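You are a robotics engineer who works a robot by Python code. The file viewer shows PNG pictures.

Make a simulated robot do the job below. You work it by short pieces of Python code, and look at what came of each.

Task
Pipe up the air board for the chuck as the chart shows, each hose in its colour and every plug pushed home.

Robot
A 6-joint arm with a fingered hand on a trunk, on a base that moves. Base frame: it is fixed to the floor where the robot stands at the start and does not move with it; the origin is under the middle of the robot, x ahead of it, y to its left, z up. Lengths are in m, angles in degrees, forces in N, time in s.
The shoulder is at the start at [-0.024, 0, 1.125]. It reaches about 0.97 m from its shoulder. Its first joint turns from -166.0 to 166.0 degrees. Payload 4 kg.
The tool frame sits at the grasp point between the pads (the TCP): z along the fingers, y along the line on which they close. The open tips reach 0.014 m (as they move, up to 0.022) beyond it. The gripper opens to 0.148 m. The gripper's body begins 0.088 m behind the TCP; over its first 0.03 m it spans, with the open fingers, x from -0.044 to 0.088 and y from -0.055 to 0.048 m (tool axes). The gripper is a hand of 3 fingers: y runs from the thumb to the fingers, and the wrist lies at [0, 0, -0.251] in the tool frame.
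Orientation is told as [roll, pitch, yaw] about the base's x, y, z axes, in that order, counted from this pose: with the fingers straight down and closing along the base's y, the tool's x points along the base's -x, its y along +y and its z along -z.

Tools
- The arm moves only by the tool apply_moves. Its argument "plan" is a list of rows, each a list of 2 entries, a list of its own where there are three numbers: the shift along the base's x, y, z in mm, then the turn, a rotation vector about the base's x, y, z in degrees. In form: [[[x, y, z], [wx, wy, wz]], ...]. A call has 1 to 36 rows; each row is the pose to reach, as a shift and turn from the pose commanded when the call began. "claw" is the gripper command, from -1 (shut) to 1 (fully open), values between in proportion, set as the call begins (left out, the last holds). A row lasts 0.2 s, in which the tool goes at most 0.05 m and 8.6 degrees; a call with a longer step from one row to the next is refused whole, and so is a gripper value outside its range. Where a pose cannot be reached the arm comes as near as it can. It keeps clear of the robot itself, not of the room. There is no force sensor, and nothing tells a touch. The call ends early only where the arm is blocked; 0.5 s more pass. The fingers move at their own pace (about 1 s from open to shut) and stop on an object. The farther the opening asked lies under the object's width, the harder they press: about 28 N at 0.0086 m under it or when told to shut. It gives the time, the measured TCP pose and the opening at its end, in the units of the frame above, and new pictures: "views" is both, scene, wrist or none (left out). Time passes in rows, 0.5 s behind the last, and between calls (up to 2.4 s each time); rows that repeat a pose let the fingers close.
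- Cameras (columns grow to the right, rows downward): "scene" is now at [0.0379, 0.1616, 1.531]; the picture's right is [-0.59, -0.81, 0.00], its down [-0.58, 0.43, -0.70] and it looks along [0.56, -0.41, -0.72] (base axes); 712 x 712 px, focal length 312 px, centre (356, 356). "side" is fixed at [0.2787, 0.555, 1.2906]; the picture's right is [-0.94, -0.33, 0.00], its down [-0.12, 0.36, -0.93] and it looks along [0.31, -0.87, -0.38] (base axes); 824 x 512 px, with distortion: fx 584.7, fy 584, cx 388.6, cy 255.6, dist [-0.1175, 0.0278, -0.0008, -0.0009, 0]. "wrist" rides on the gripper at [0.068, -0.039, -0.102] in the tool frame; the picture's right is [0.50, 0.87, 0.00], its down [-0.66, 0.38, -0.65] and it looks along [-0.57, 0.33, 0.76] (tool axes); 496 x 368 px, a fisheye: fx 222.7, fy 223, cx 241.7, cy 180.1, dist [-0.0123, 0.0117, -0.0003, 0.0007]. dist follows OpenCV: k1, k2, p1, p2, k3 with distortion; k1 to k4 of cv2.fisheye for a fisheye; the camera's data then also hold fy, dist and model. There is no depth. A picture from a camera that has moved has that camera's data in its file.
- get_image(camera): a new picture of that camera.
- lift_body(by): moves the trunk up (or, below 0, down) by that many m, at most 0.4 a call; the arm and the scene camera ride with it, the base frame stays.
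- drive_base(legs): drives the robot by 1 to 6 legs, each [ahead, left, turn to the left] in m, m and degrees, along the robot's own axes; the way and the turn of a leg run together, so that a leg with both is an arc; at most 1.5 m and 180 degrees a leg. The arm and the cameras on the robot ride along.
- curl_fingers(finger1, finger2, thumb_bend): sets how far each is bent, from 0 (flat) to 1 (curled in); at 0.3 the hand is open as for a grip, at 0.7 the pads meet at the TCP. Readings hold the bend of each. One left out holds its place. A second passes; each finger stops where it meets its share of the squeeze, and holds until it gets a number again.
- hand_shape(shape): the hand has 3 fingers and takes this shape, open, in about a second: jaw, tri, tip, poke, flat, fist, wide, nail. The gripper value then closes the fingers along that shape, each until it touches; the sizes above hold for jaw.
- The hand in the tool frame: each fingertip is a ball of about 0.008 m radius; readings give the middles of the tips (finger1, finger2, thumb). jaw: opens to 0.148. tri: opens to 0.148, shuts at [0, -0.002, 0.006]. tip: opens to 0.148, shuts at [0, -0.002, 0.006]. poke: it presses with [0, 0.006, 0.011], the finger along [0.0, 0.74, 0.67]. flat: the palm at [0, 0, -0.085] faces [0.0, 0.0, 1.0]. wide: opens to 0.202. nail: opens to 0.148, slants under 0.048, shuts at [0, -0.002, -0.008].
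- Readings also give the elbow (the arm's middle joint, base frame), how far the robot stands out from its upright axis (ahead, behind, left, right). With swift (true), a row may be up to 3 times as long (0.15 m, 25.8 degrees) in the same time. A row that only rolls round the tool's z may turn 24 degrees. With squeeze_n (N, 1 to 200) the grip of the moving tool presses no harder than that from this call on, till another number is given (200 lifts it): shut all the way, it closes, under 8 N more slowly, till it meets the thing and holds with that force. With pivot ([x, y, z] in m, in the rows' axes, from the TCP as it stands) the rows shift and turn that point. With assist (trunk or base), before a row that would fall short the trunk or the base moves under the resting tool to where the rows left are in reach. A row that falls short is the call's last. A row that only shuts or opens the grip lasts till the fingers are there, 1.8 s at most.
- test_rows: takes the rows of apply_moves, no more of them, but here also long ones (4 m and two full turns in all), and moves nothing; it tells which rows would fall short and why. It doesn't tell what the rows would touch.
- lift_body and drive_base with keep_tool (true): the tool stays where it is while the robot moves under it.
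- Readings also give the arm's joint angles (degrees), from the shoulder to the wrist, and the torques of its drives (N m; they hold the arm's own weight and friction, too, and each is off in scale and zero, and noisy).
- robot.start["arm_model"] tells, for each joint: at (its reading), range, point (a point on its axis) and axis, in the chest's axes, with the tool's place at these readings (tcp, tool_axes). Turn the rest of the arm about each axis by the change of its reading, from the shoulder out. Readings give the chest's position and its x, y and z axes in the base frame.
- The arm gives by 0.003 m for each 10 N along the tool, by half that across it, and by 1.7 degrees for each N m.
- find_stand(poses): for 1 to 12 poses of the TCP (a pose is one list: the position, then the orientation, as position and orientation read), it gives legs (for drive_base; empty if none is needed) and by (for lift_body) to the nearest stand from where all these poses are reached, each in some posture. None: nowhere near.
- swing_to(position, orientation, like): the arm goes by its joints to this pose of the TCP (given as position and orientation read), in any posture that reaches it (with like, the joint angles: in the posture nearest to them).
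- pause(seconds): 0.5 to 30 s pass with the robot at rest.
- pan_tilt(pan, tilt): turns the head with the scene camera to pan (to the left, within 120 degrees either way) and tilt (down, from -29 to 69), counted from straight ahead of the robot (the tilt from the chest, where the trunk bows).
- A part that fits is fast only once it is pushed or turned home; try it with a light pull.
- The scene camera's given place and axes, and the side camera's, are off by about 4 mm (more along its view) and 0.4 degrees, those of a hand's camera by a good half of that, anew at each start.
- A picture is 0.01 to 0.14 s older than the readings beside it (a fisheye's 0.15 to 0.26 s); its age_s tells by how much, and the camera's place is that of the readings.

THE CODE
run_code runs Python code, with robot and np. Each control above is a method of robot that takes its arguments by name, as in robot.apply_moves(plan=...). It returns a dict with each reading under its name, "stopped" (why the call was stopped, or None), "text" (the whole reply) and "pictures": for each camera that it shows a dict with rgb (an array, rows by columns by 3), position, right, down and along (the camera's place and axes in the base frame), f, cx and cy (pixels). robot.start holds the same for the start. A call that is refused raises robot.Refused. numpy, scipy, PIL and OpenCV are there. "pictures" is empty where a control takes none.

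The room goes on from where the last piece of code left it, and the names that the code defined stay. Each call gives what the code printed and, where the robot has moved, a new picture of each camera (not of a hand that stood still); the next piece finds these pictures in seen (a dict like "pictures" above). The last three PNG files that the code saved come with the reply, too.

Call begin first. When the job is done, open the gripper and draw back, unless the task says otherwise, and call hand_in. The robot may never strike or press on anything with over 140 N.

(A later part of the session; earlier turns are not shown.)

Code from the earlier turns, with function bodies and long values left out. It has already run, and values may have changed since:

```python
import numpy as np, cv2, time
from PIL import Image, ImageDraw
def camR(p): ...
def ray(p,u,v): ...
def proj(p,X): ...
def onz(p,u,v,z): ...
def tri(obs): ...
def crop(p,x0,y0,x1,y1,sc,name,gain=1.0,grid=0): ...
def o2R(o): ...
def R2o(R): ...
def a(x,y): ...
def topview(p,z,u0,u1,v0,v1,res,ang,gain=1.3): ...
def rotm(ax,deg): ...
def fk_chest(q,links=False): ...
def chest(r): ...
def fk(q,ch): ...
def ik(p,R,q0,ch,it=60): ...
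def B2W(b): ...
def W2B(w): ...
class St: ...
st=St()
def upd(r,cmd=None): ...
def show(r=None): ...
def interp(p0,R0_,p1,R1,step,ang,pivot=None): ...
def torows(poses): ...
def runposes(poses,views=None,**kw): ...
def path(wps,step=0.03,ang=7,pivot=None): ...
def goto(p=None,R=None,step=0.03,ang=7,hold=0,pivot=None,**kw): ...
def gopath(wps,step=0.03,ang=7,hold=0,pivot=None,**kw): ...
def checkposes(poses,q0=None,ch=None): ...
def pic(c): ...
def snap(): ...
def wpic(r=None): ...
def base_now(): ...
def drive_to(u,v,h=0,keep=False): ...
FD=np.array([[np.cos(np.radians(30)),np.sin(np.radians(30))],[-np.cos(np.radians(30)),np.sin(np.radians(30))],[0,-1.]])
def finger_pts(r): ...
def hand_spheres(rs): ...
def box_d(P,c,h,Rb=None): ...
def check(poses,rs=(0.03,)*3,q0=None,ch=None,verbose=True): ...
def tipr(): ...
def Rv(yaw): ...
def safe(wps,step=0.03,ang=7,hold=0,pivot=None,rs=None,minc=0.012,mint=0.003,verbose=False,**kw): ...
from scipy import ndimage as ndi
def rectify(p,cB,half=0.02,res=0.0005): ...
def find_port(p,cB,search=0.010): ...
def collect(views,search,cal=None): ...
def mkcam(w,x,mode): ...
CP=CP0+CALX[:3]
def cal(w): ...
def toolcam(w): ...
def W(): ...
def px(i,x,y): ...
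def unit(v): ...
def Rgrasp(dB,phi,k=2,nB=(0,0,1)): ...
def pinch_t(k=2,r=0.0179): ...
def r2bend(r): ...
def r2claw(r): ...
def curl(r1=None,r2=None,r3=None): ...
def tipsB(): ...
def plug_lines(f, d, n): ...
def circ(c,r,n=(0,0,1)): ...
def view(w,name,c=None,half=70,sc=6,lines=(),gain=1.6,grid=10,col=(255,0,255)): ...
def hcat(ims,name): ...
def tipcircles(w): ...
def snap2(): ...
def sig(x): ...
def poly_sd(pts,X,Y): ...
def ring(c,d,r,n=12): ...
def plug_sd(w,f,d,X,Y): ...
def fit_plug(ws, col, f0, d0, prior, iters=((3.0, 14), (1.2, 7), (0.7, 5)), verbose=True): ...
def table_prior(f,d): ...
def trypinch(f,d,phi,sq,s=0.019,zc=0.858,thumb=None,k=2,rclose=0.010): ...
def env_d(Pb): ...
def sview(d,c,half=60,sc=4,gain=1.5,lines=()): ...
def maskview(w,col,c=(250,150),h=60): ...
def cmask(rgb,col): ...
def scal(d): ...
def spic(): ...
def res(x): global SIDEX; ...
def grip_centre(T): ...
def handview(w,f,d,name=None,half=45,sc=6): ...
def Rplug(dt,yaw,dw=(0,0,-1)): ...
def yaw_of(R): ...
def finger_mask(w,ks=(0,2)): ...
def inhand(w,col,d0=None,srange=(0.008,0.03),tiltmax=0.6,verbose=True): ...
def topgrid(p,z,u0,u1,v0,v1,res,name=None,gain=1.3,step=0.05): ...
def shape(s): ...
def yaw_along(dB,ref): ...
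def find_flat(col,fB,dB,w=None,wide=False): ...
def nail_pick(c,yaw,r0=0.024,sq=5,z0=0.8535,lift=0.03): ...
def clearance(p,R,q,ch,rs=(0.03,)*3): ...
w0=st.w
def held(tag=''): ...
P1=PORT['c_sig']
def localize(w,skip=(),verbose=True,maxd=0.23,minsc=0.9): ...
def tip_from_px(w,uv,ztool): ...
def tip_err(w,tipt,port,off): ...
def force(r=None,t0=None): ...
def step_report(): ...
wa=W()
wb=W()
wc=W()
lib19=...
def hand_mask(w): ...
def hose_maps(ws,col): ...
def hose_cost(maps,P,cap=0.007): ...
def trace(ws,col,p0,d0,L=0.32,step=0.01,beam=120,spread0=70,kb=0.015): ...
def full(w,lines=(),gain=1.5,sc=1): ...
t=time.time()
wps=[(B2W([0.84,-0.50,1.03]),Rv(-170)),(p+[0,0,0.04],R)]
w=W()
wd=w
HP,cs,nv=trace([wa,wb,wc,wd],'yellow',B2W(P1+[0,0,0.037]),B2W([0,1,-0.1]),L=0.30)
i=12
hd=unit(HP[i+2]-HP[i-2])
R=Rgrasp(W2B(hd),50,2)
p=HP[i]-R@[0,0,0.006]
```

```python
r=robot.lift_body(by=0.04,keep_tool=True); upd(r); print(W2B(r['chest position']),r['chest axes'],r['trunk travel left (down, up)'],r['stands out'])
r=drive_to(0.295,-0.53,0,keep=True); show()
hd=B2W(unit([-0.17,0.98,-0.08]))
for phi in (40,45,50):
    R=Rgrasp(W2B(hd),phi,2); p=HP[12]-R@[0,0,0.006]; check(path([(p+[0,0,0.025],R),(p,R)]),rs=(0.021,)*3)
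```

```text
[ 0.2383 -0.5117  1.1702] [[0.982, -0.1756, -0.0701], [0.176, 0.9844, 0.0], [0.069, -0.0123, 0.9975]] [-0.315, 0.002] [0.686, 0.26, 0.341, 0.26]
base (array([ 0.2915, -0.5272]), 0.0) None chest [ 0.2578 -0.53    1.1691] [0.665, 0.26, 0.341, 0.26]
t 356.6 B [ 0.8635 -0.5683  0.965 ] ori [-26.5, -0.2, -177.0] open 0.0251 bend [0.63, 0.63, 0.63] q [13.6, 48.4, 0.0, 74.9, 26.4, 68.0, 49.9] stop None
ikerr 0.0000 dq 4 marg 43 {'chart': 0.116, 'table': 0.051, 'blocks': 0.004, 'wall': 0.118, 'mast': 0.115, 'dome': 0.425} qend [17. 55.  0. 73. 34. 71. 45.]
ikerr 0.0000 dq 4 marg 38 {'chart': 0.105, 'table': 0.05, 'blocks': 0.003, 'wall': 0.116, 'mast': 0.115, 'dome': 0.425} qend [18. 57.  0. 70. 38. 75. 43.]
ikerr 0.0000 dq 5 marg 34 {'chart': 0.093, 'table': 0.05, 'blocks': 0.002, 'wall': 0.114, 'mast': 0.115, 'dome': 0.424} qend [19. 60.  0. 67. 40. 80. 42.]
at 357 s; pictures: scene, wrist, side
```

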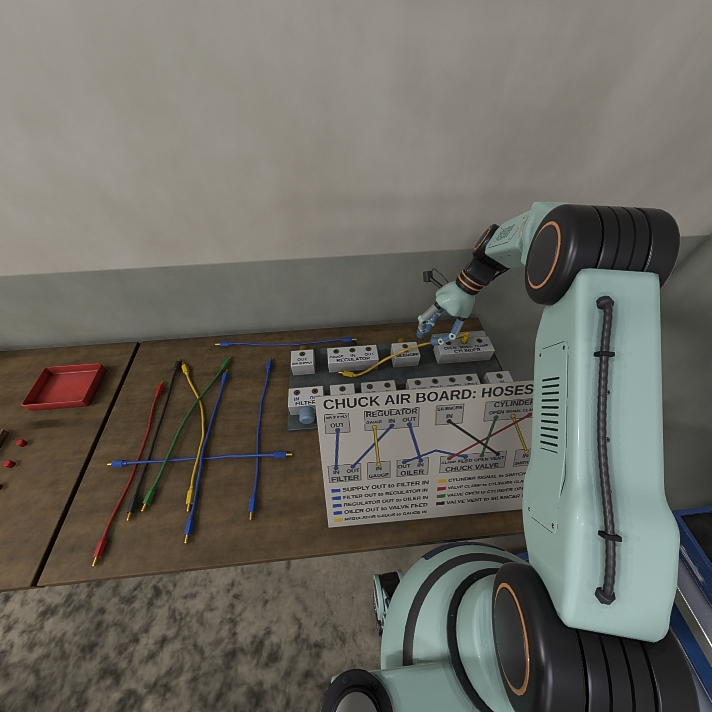

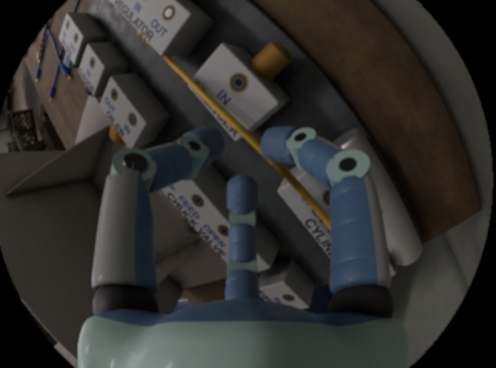

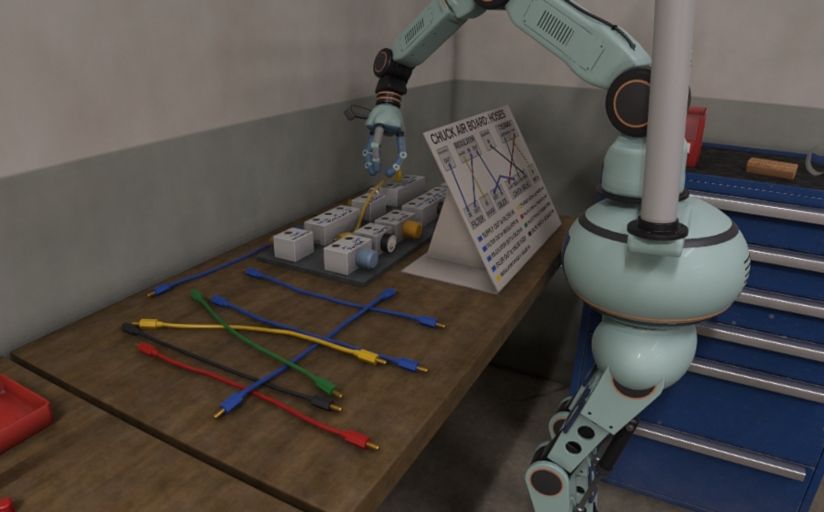

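```python
o,d_=ray(scal(seen['side']),563,258); o=W2B(o); d_=W2B(d_); t=-((o[:2]-[0.25,-0.53])@d_[:2])/(d_[:2]@d_[:2]); print('dome front',o+t*d_)
R=Rgrasp(W2B(hd),50,2); p=HP[12]-R@[0,0,0.006]
safe([(p+[0,0,0.025],R),(p,R)],step=0.008,hold=1,verbose=True,rs=(0.021,)*3,mint=-0.002); w0=W(); print(tipsB())
goto(claw=-1,squeeze_n=1,hold=4); w=W(); print(st.r['fingertips'],st.r['opening'])
hcat([view(x,None,c=(242,160),half=70,sc=4,lines=[HP]) for x in (w0,w)],'a.png')
```

```text
dome front [ 0.4018 -0.4989  0.8523]
ikerr 0.0000 dq 5 marg 34 {'chart': 0.093, 'table': 0.05, 'blocks': 0.002, 'wall': 0.114, 'mast': 0.115, 'dome': 0.424} qend [19. 60.  0. 67. 40. 80. 42.]
[[ 0.878  -0.5678  0.9164]
 [ 0.842  -0.5736  0.9171]
 [ 0.8568 -0.5492  0.9389]]
[[0.0093, 0.0061, 0.0083], [-0.0105, 0.0055, 0.0076], [-0.0004, -0.0071, 0.0095]] 0.0001
at 361 s; pictures: scene, wrist, side, a.png
```

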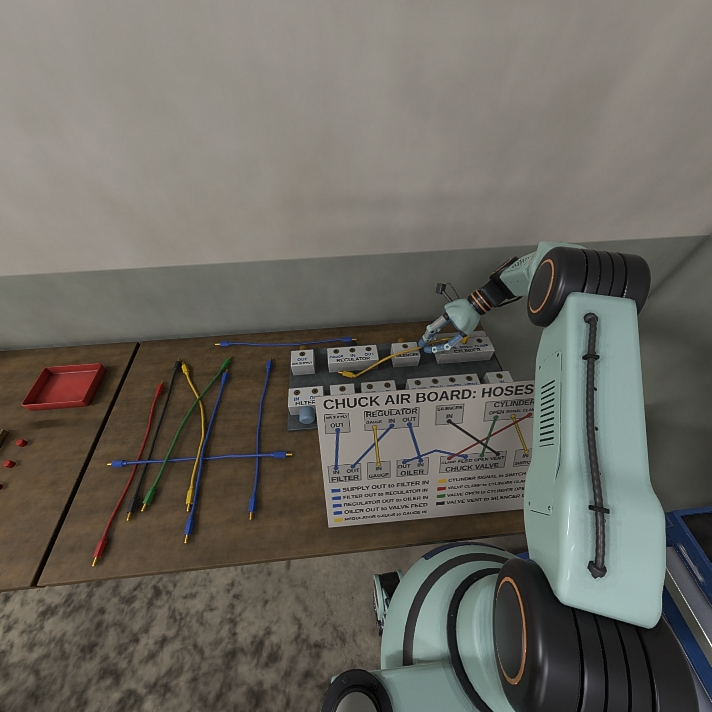

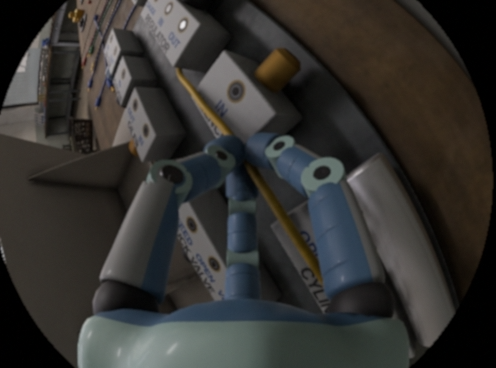

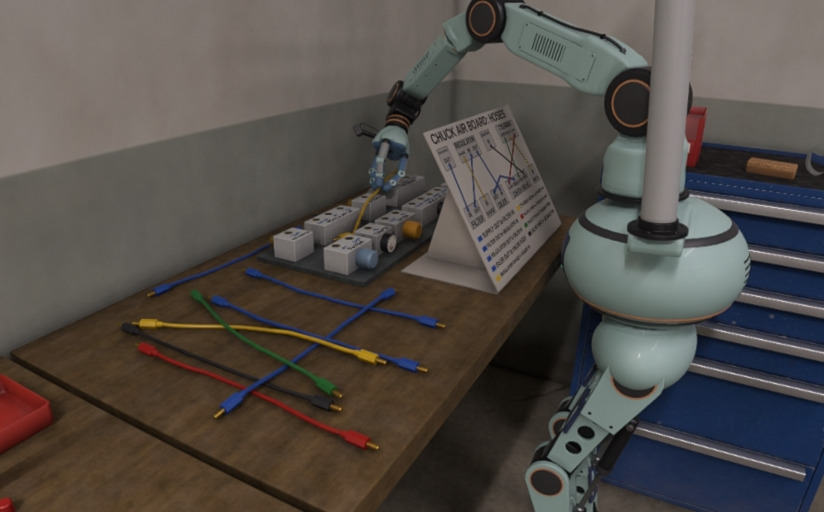

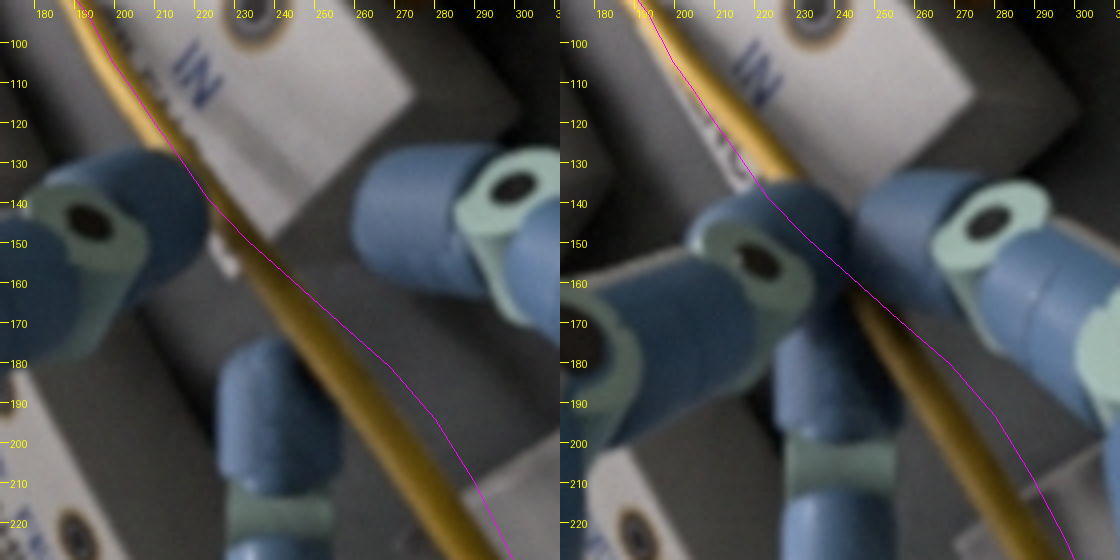

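```python
H0=B2W(P1+[0,0,0.037]); t0=np.array(st.r['joint torques'])
def slide_rep():
    c=st.p+st.R@[0,0,0.007]; print('dist %.3f'%np.linalg.norm(c-H0),'F',force(t0=t0).round(1),(np.array(st.r['fingertips'])*1000).round(1).tolist())
goto(st.cp+[0,0,0.03],step=0.008,hold=1); slide_rep(); w0=W(); t0=np.array(st.r['joint torques'])
u=B2W(unit([-0.17,0.98,0.1]))
for i in range(3):
    safe([(st.cp+u*0.02,None)],step=0.007); slide_rep()
w=W()
hcat([view(x,None,c=(242,150),half=80,sc=3) for x in (w0,w)]+[sview(spic(),st.p,60,4)],'a.png')
```

```text
dist 0.117 F [ 0.1  0.5 -1. ] [[9.1, 4.9, 7.8], [-11.0, 4.3, 7.9], [-0.4, -7.1, 9.5]]
dist 0.133 F [  1.7 -10.3  -1.1] [[8.1, 9.0, 7.9], [-9.0, 7.4, 8.1], [-0.4, -2.2, 5.3]]
dist 0.159 F [0.3 0.3 0.2] [[7.3, 5.2, 8.0], [-7.7, 4.9, 8.2], [-0.1, -4.2, 6.1]]
dist 0.179 F [0.2 0.1 0.9] [[6.0, 3.8, 8.0], [-8.1, 3.6, 8.4], [0.3, -4.8, 6.7]]
at 366 s; pictures: scene, wrist, side, a.png
```

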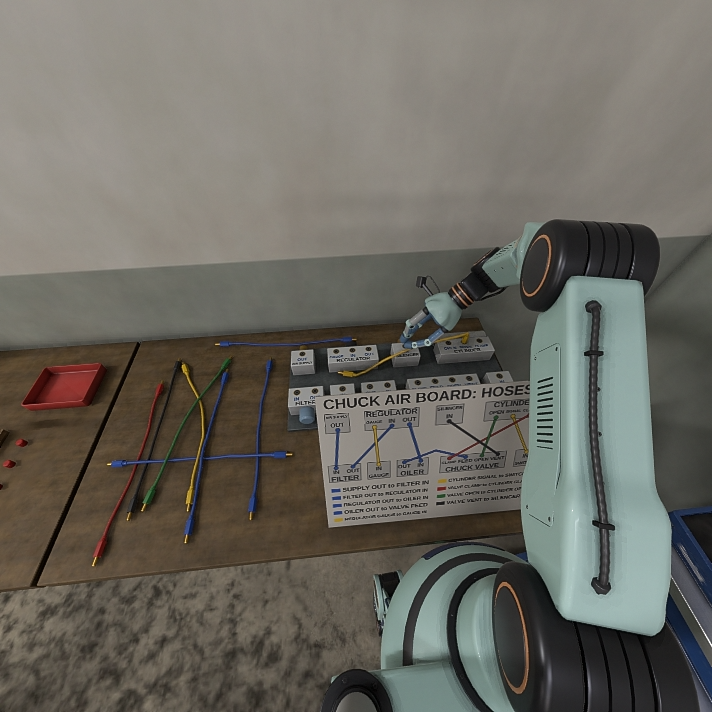

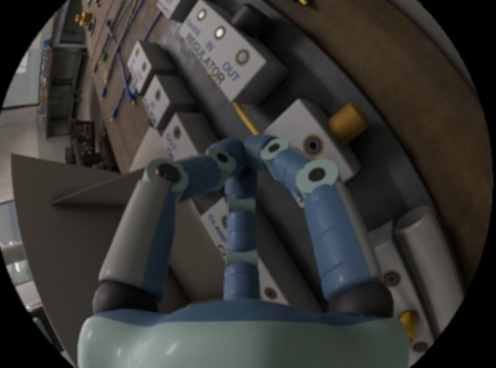

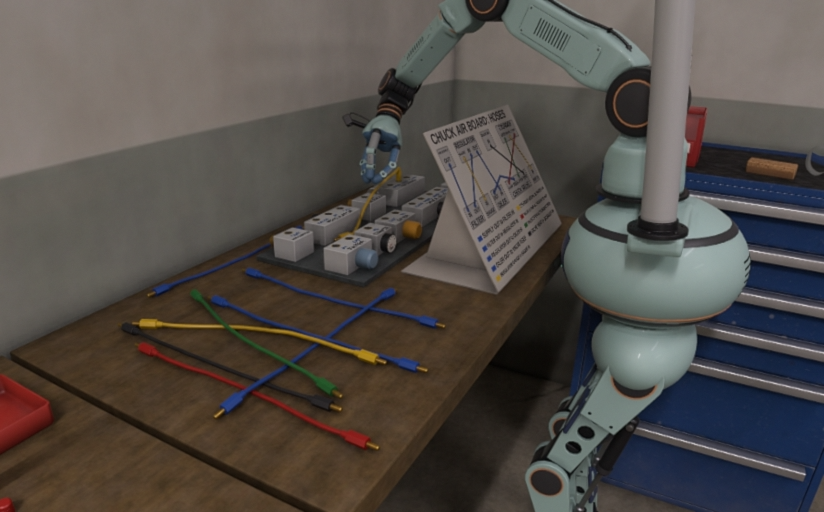

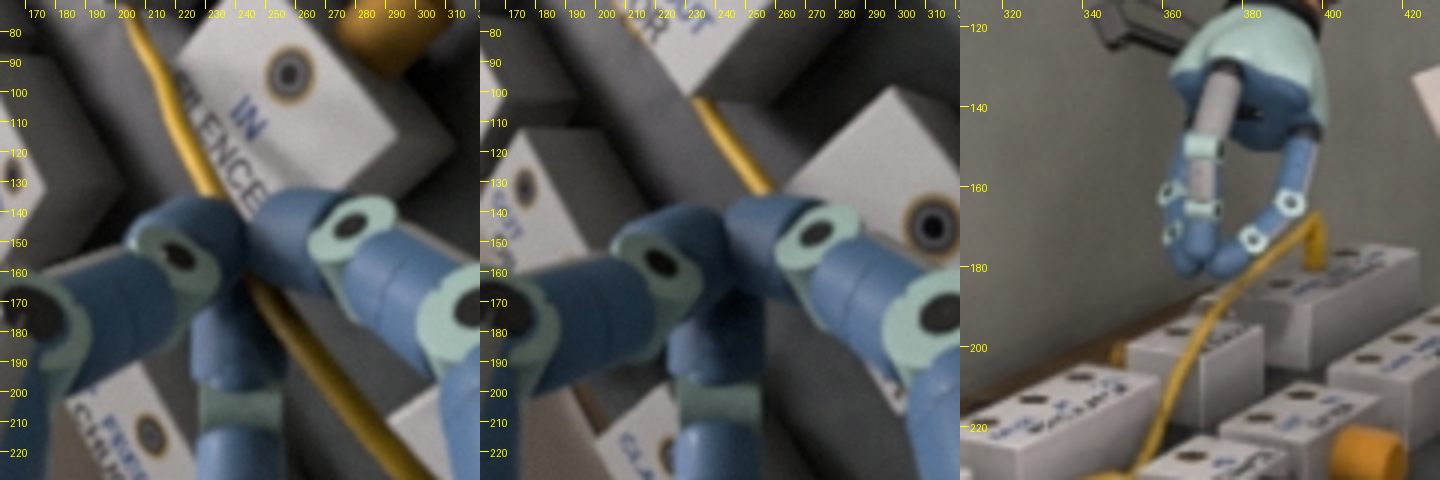

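```python
goto(st.cp+[0,0,0.04],claw=0.6,squeeze_n=10)
r=drive_to(0.272,-0.53,0,keep=True)
safe([(B2W([0.85,-0.64,0.985]),Rv(-180))],hold=1,rs=(0.07,)*3); wa=W()
safe([(B2W([0.86,-0.64,0.985]),Rv(-60))],hold=1,rs=(0.07,)*3); wb=W()
HP,cs,nv=trace([wa,wb],'yellow',B2W(P1+[0,0,0.037]),B2W([0,1,-0.1]),L=0.12); print(np.c_[np.arange(len(HP)),W2B(HP),cs,nv])
Lh=plug_lines(B2W(P1),np.array([0,0,-1.]),B2W([1,0,0]))
hcat([view(x,None,c=proj(x,HP[3]),half=70,sc=5,lines=[HP]+Lh,gain=2) for x in (wa,wb)],'a.png')
```

```text
base (array([ 0.2744, -0.535 ]), -0.1999999999999993) None chest [ 0.2385 -0.5332  1.1713] [0.679, 0.26, 0.34, 0.26]
[[ 0.      0.8731 -0.6801  0.9433  6.8138  2.    ]
 [ 1.      0.8719 -0.6711  0.9393  2.8961  2.    ]
 [ 2.      0.8703 -0.6619  0.9357  3.8071  2.    ]
 [ 3.      0.8689 -0.6522  0.9337  3.8594  2.    ]
 [ 4.      0.8679 -0.6424  0.9321  3.9959  2.    ]
 [ 5.      0.8665 -0.6325  0.931   3.9136  2.    ]
 [ 6.      0.8657 -0.6226  0.9304  3.8668  2.    ]
 [ 7.      0.8644 -0.6126  0.9303  2.883   2.    ]
 [ 8.      0.8631 -0.6027  0.9302  1.1879  2.    ]
 [ 9.      0.8619 -0.5928  0.9301  0.6323  2.    ]
 [10.      0.8601 -0.583   0.9295  0.6094  2.    ]
 [11.      0.8582 -0.5732  0.929   0.4502  2.    ]
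 [12.      0.8564 -0.5633  0.9285  0.6969  2.    ]]
at 377 s; pictures: scene, wrist, side, a.png
```

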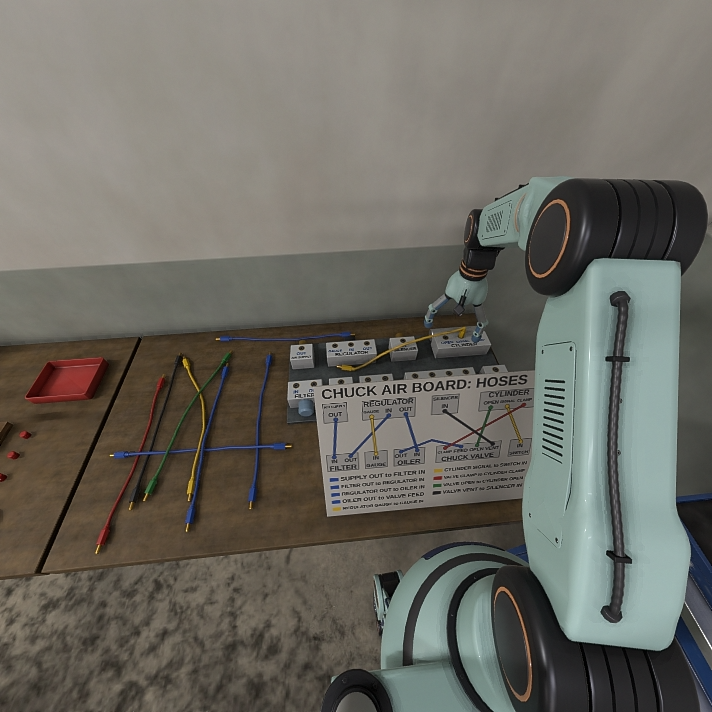

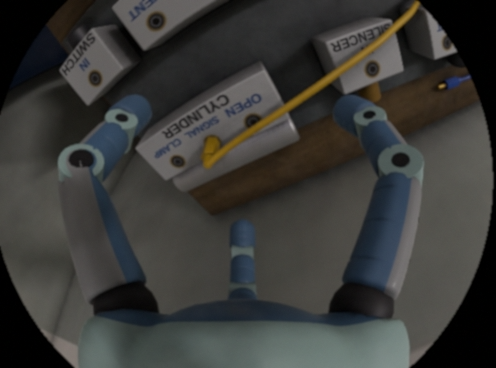

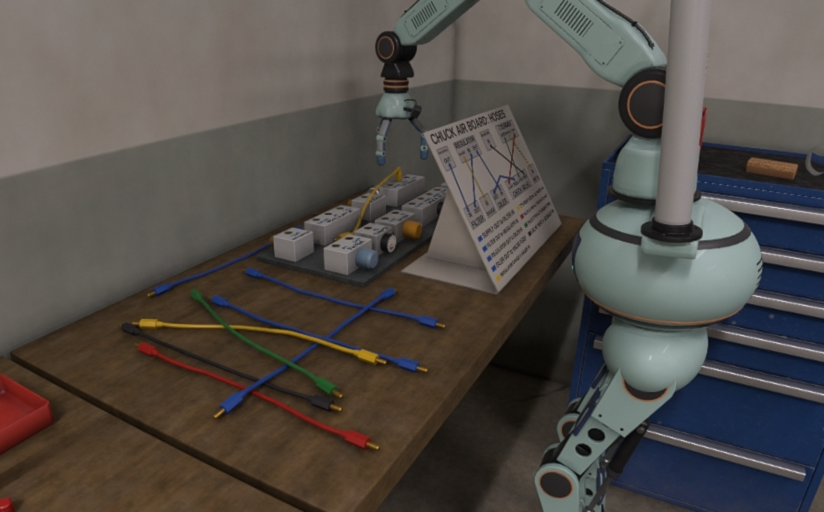

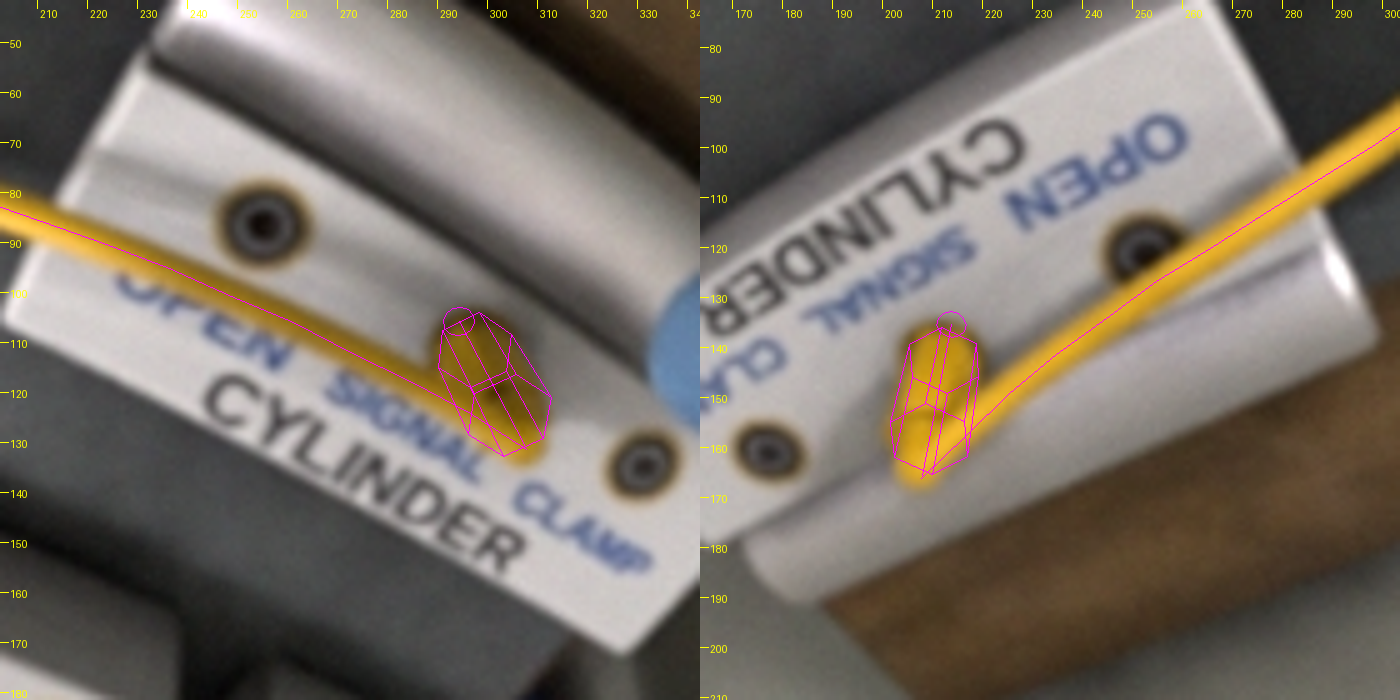

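```python
lib20=r'''
def bridge_t(k=2,r=0.009): return np.array([*(-FD[k]*r/2),0.006])
def setf(k,rab,rc):
    rs=[rab]*3; rs[k]=rc; return curl(*rs)
'''
exec(lib20)
H0=B2W(P1+[0,0,0.035]); hd=B2W(unit([-0.15,1,0])); R=Rgrasp(W2B(hd),45,2); hp=HP[10]; p=hp-[0,0,0.0125]-R@bridge_t()
safe([(p+[0,0,0.06],Rv(-120)),(p+[0,0,0.04],R)],claw=r2claw(0.03),rs=(0.03,)*3,verbose=True,squeeze_n=6); setf(2,0.019,0.032); t0=np.array(st.r['joint torques'])
safe([(p,R)],step=0.008,hold=1,mint=-0.003,verbose=True); print(tipsB(),force(t0=t0)); w0=W()
setf(2,0.009,None); print(st.r['fingertips'],tipsB()); w1=W()
goto(st.cp+[0,0,0.04],step=0.008); setf(2,None,0.021); w2=W(); t0=np.array(st.r['joint torques']); slide_rep()
hcat([view(x,None,c=(242,150),half=60,sc=4) for x in (w0,w1,w2)],'a.png')
```

```text
ikerr 0.0001 dq 7 marg 31 {'chart': 0.103, 'table': 0.083, 'blocks': 0.035, 'wall': 0.116, 'mast': 0.115, 'dome': 0.434} qend [20. 60.  0. 61. 40. 84. 47.]
ikerr 0.0001 dq 1 marg 31 {'chart': 0.081, 'table': 0.045, 'blocks': -0.002, 'wall': 0.116, 'mast': 0.115, 'dome': 0.443} qend [20. 63.  0. 59. 40. 82. 45.]
[[ 0.8759 -0.5826  0.9133]
 [ 0.8438 -0.588   0.9125]
 [ 0.8551 -0.5566  0.9419]] [-0.1464 -0.183   0.0251]
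[[0.0105, 0.0052, 0.0065], [-0.0111, 0.0049, 0.006], [0.0002, -0.0313, 0.0063]] [[ 0.869  -0.5804  0.9164]
 [ 0.8476 -0.5837  0.917 ]
 [ 0.8551 -0.5565  0.9423]]
dist 0.102 F [0. 0. 0.] [[9.5, 5.5, 6.5], [-9.3, 5.0, 5.8], [0.8, -21.1, 5.9]]
at 389 s; pictures: scene, wrist, side, a.png
```

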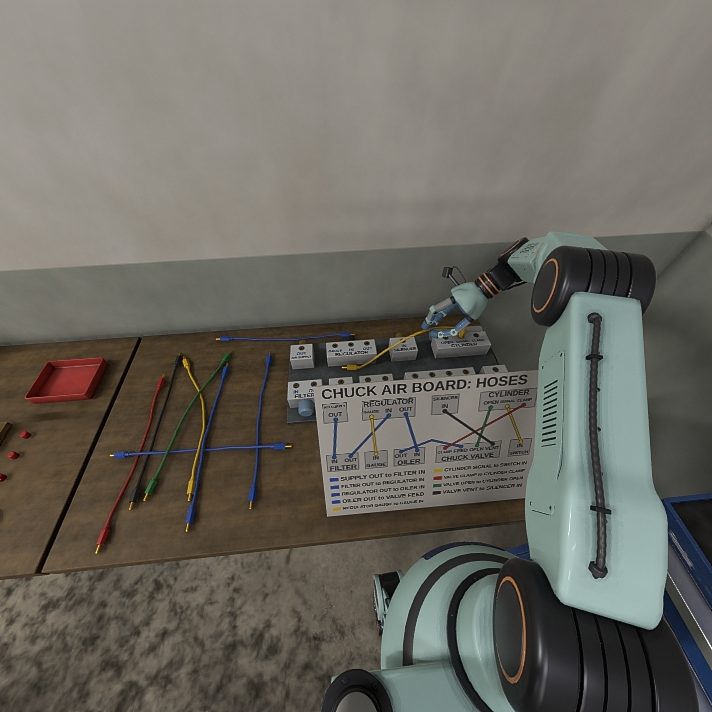

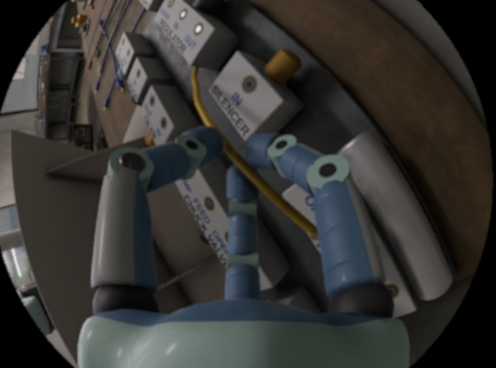

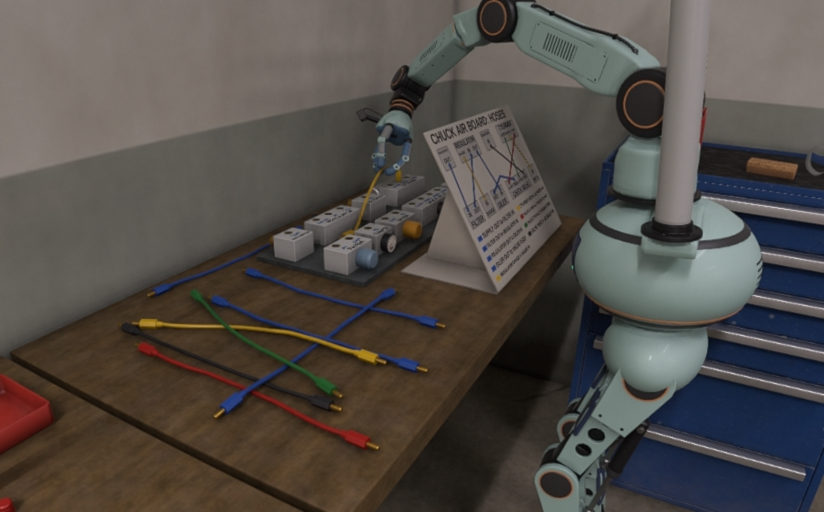

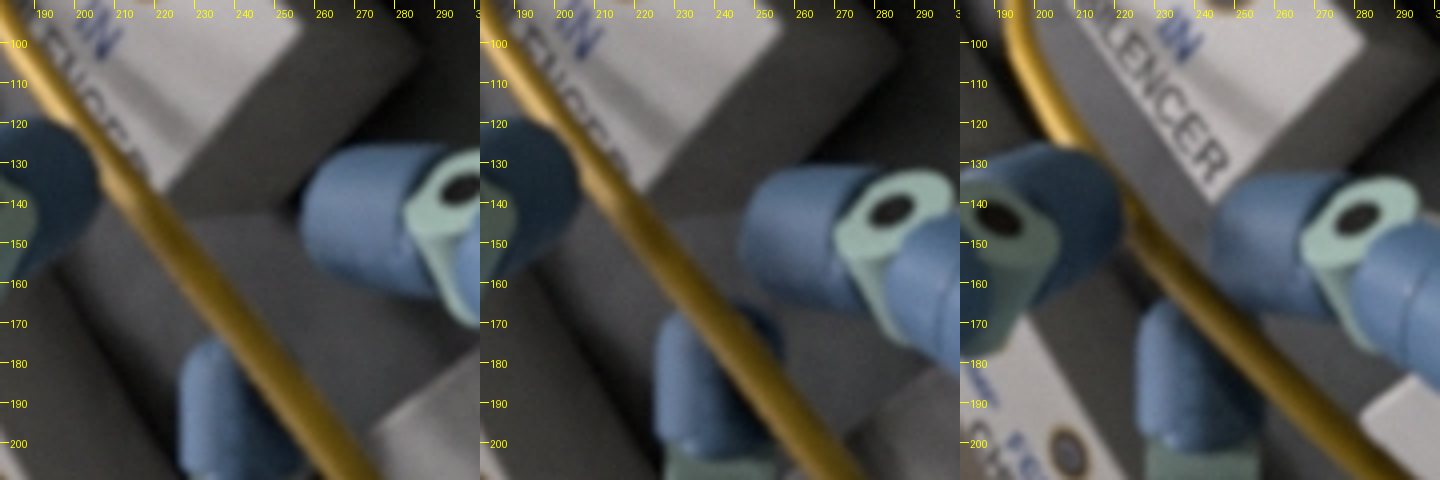

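```python
r=robot.curl_fingers(finger1=0.712,finger2=0.712); upd(r,(st.cp,st.cR)); slide_rep()
u=B2W(unit([-0.17,0.98,0.04])); ims=[]
for i in range(8):
    safe([(st.cp+u*(0.01 if i<2 else 0.02),None)],step=0.007); slide_rep()
    if np.linalg.norm(force(t0=t0))>4: break
w=W()
hcat([view(w,None,c=(242,130),half=90,sc=3),sview(spic(),st.p,70,4)],'a.png')
```

```text
dist 0.102 F [-0.  -0.6  0.1] [[8.8, 4.4, 5.8], [-7.6, 4.7, 6.0], [0.8, -21.1, 5.9]]
dist 0.113 F [ 0.3 -2.4 -0.5] [[6.7, 4.9, 6.1], [-6.9, 5.0, 6.3], [0.8, -21.1, 5.9]]
dist 0.124 F [ 0.6 -1.  -0.7] [[6.7, 3.5, 5.6], [-6.2, 4.5, 6.2], [0.8, -21.1, 5.9]]
dist 0.144 F [-0.2 -1.   1.2] [[6.7, 3.5, 5.6], [-5.7, 3.8, 4.4], [0.8, -21.1, 5.9]]
dist 0.165 F [ 0.5 -0.6  0.2] [[6.7, 3.5, 5.6], [-5.7, 3.8, 4.4], [0.8, -21.1, 5.9]]
dist 0.183 F [ 0.4 -1.3  1.1] [[6.7, 3.5, 5.6], [-5.7, 3.8, 4.4], [0.8, -21.1, 5.9]]
dist 0.202 F [ 0.3 -1.7  0.7] [[6.7, 3.5, 5.6], [-5.7, 3.8, 4.4], [0.8, -21.1, 5.9]]
dist 0.224 F [ 0.2 -1.8  1.4] [[6.7, 3.5, 5.6], [-5.7, 3.8, 4.4], [0.8, -21.1, 5.9]]
dist 0.244 F [ 0.4 -1.3  1. ] [[6.7, 3.5, 5.6], [-5.7, 3.8, 4.4], [0.8, -21.1, 5.9]]
at 398 s; pictures: scene, wrist, side, a.png
```

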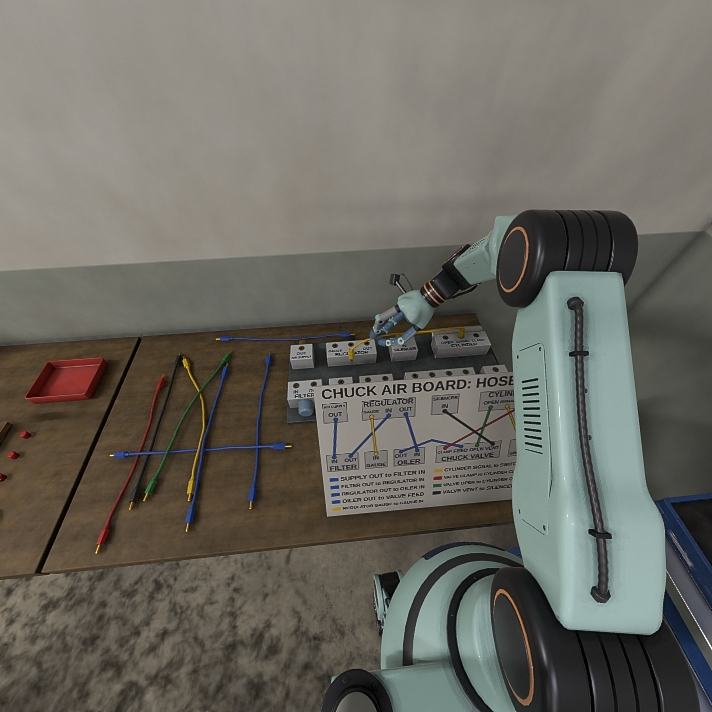

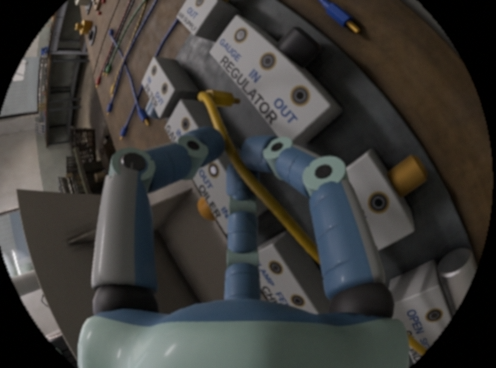

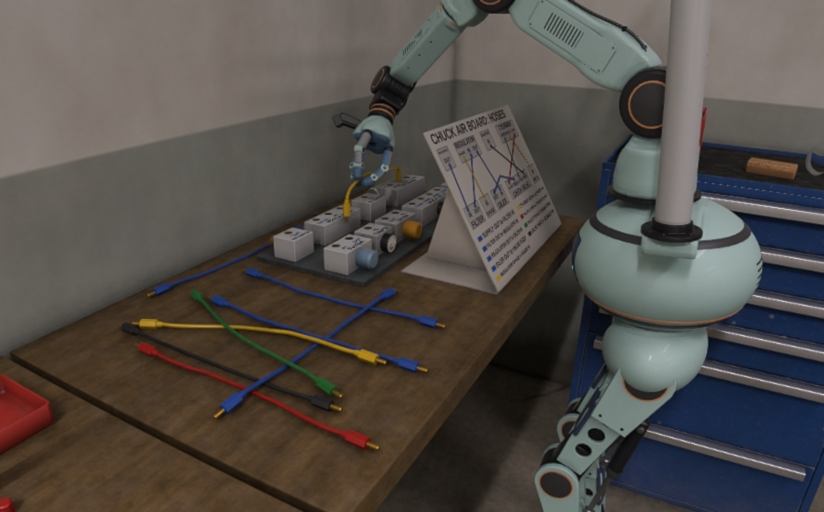

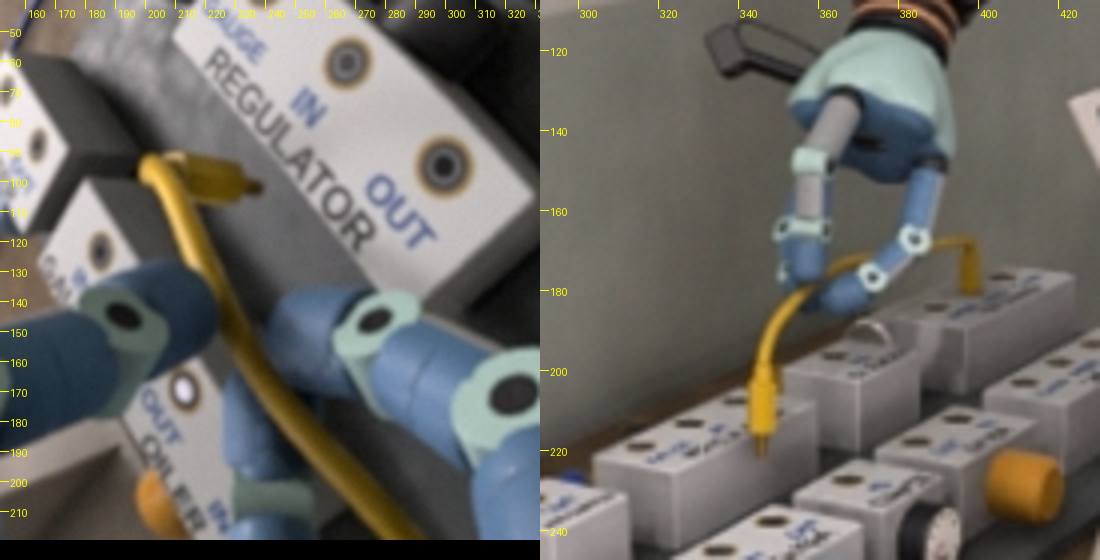

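```python
d1=scal(seen['side']); S=seen['scene']
Xt,e=tri([(w,237,101.5),(d1,345.3,221)]); Xh,e2=tri([(w,199,95),(d1,346,196)]); print(W2B(Xt),e,W2B(Xh),e2,np.linalg.norm(Xt-Xh),W2B(unit(Xt-Xh)))
br=st.p+st.R@bridge_t(); print(W2B(br),np.linalg.norm(br-Xh))
hcat([view(w,None,c=(215,105),half=40,sc=7,gain=2),view(d1,None,c=(350,200),half=28,sc=10),view(S,None,c=(362,345),half=28,sc=10)],'a.png')
```

```text
[ 0.8244 -0.368   0.8983] [0.0028 0.0028] [ 0.826  -0.3707  0.9512] [0. 0.] 0.052947623642110274 [-0.0294  0.0517 -0.9982]
[ 0.8358 -0.4448  0.9633] 0.07569727470880319
at 398 s; pictures: a.png
```

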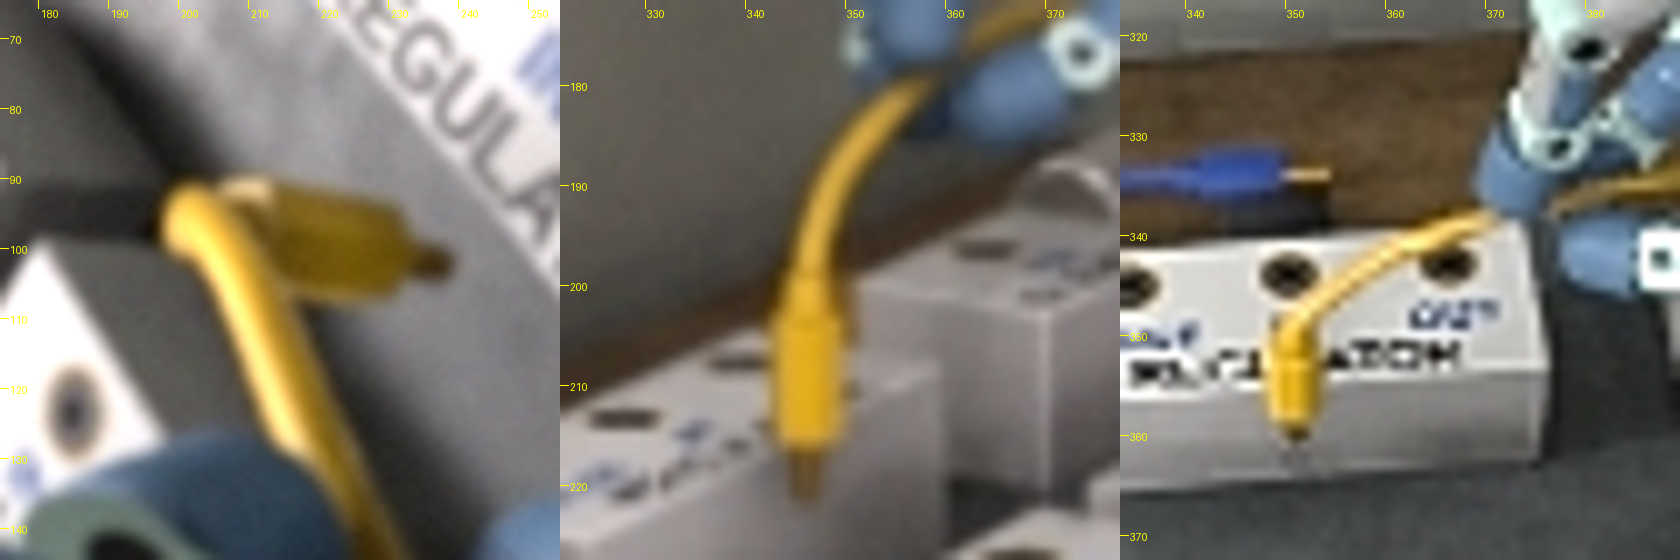

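```python
lib21=r'''
def slide_pose(H0,az,el,dist,phi,k=2):
    hd=np.array([np.cos(np.radians(az)),np.sin(np.radians(az)),0]); b=H0+B2W(hd*np.cos(np.radians(el))+np.array([0,0,np.sin(np.radians(el))]))*dist
    R=Rgrasp(hd,phi,k); return b-R@bridge_t(k,0.008),R
def slide_rep():
    c=st.p+st.R@bridge_t(); F=force(t0=t0); print('dist %.3f'%np.linalg.norm(c-H0),'F',F.round(1),(np.array(st.r['fingertips'])*1000).round(1).tolist()); return F
'''
exec(lib21)
az=np.degrees(np.arctan2(*(W2B(br-H0)[[1,0]]))); print(az)
safe([slide_pose(H0,az,15,0.27,40)],step=0.008,ang=3); t0=np.array(st.r['joint torques']); slide_rep()
setf(2,None,0.04)
safe([slide_pose(H0,az,24,0.29,15)],step=0.008,ang=3,hold=3); t0=np.array(st.r['joint torques']); slide_rep()
w=W(); hcat([view(w,None,c=(230,150),half=60,sc=4),sview(spic(),st.p,50,5)],'a.png')
```

```text
99.01758396274238
dist 0.272 F [0. 0. 0.] [[6.9, 6.1, 5.0], [-6.0, 4.0, 5.7], [-0.1, -20.5, 6.1]]
dist 0.290 F [0. 0. 0.] [[7.7, 3.8, 7.2], [-5.9, 3.7, 5.4], [0.5, -40.8, 6.1]]
at 405 s; pictures: scene, wrist, side, a.png
```

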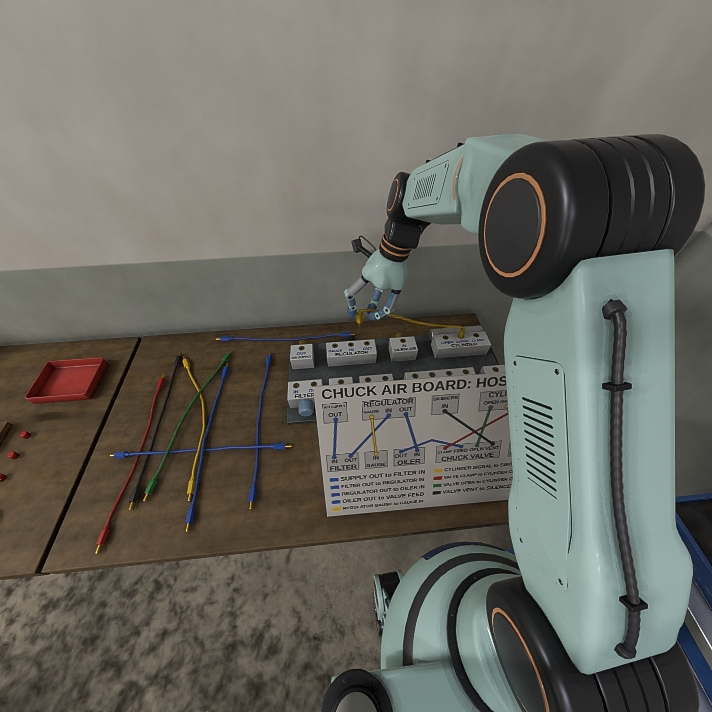

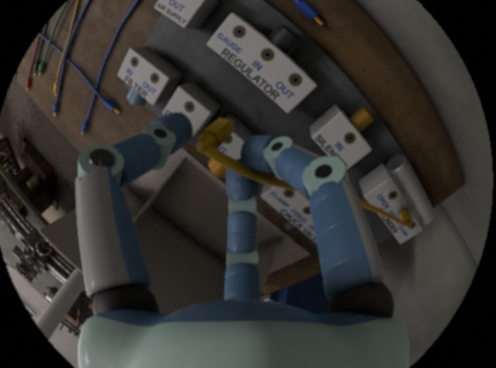

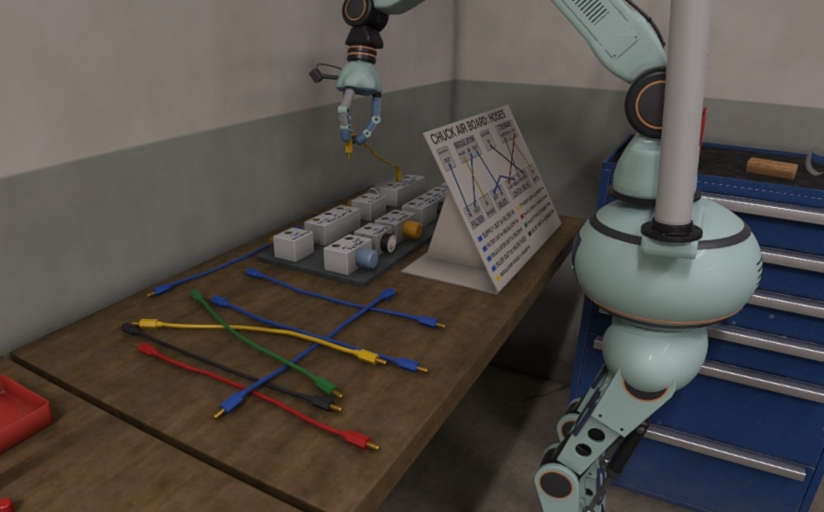

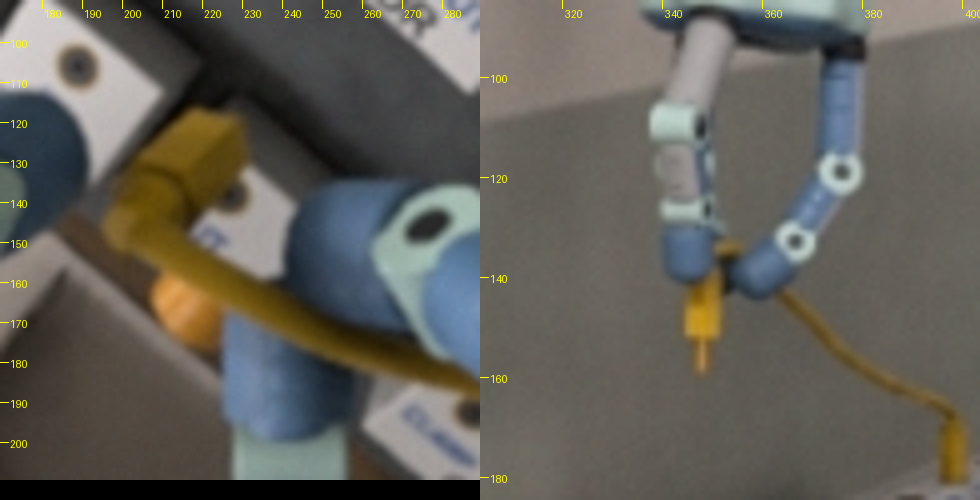

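```python
lib22=r'''
def hang_fit(w,col,k=2,y0=0.012):
    tc=toolcam(w); dn=w['tR'].T@[0,0,-1.]; e=np.array([*FD[k],0]); s=np.cross([0,0,1],e)
    f0=e*y0+[0,0,0.006]+dn*0.022
    f,d,er=fit_plug([tc],col,f0,dn,lambda f,d: np.r_[(f@s)/0.0007,(d-dn)/0.012],iters=((2.0,14),(1.0,7),(0.7,5)))
    sd=(f[2]-0.006)/d[2]; c=f-d*sd
    print('hang: at tip level e %.1f s %.1f lateral %.1f'%(c@e*1000,sd*1000,c@s*1000),d.round(2),'err %.2f'%er); return f,d,c@e,sd
'''
exec(lib22)
safe([slide_pose(H0,az,27,0.300,0)],step=0.005,ang=3,hold=3); slide_rep(); w=W()
f,d,ye,sd=hang_fit(w,'yellow')
hcat([view(toolcam(w),None,c=(230,150),half=50,sc=5,gain=2,lines=plug_lines(f,d,np.array([0,1.,0]))),sview(spic(),st.p,30,8)],'a.png')
```

```text
dist 0.301 F [-0.6  0.4 -0.3] [[7.7, 3.8, 7.2], [-5.9, 3.7, 5.4], [0.5, -40.8, 6.1]]
hang: at tip level e 14.8 s 23.2 lateral -1.3 [-0.02 -0.03  1.  ] err 0.26
at 411 s; pictures: scene, wrist, side, a.png
```

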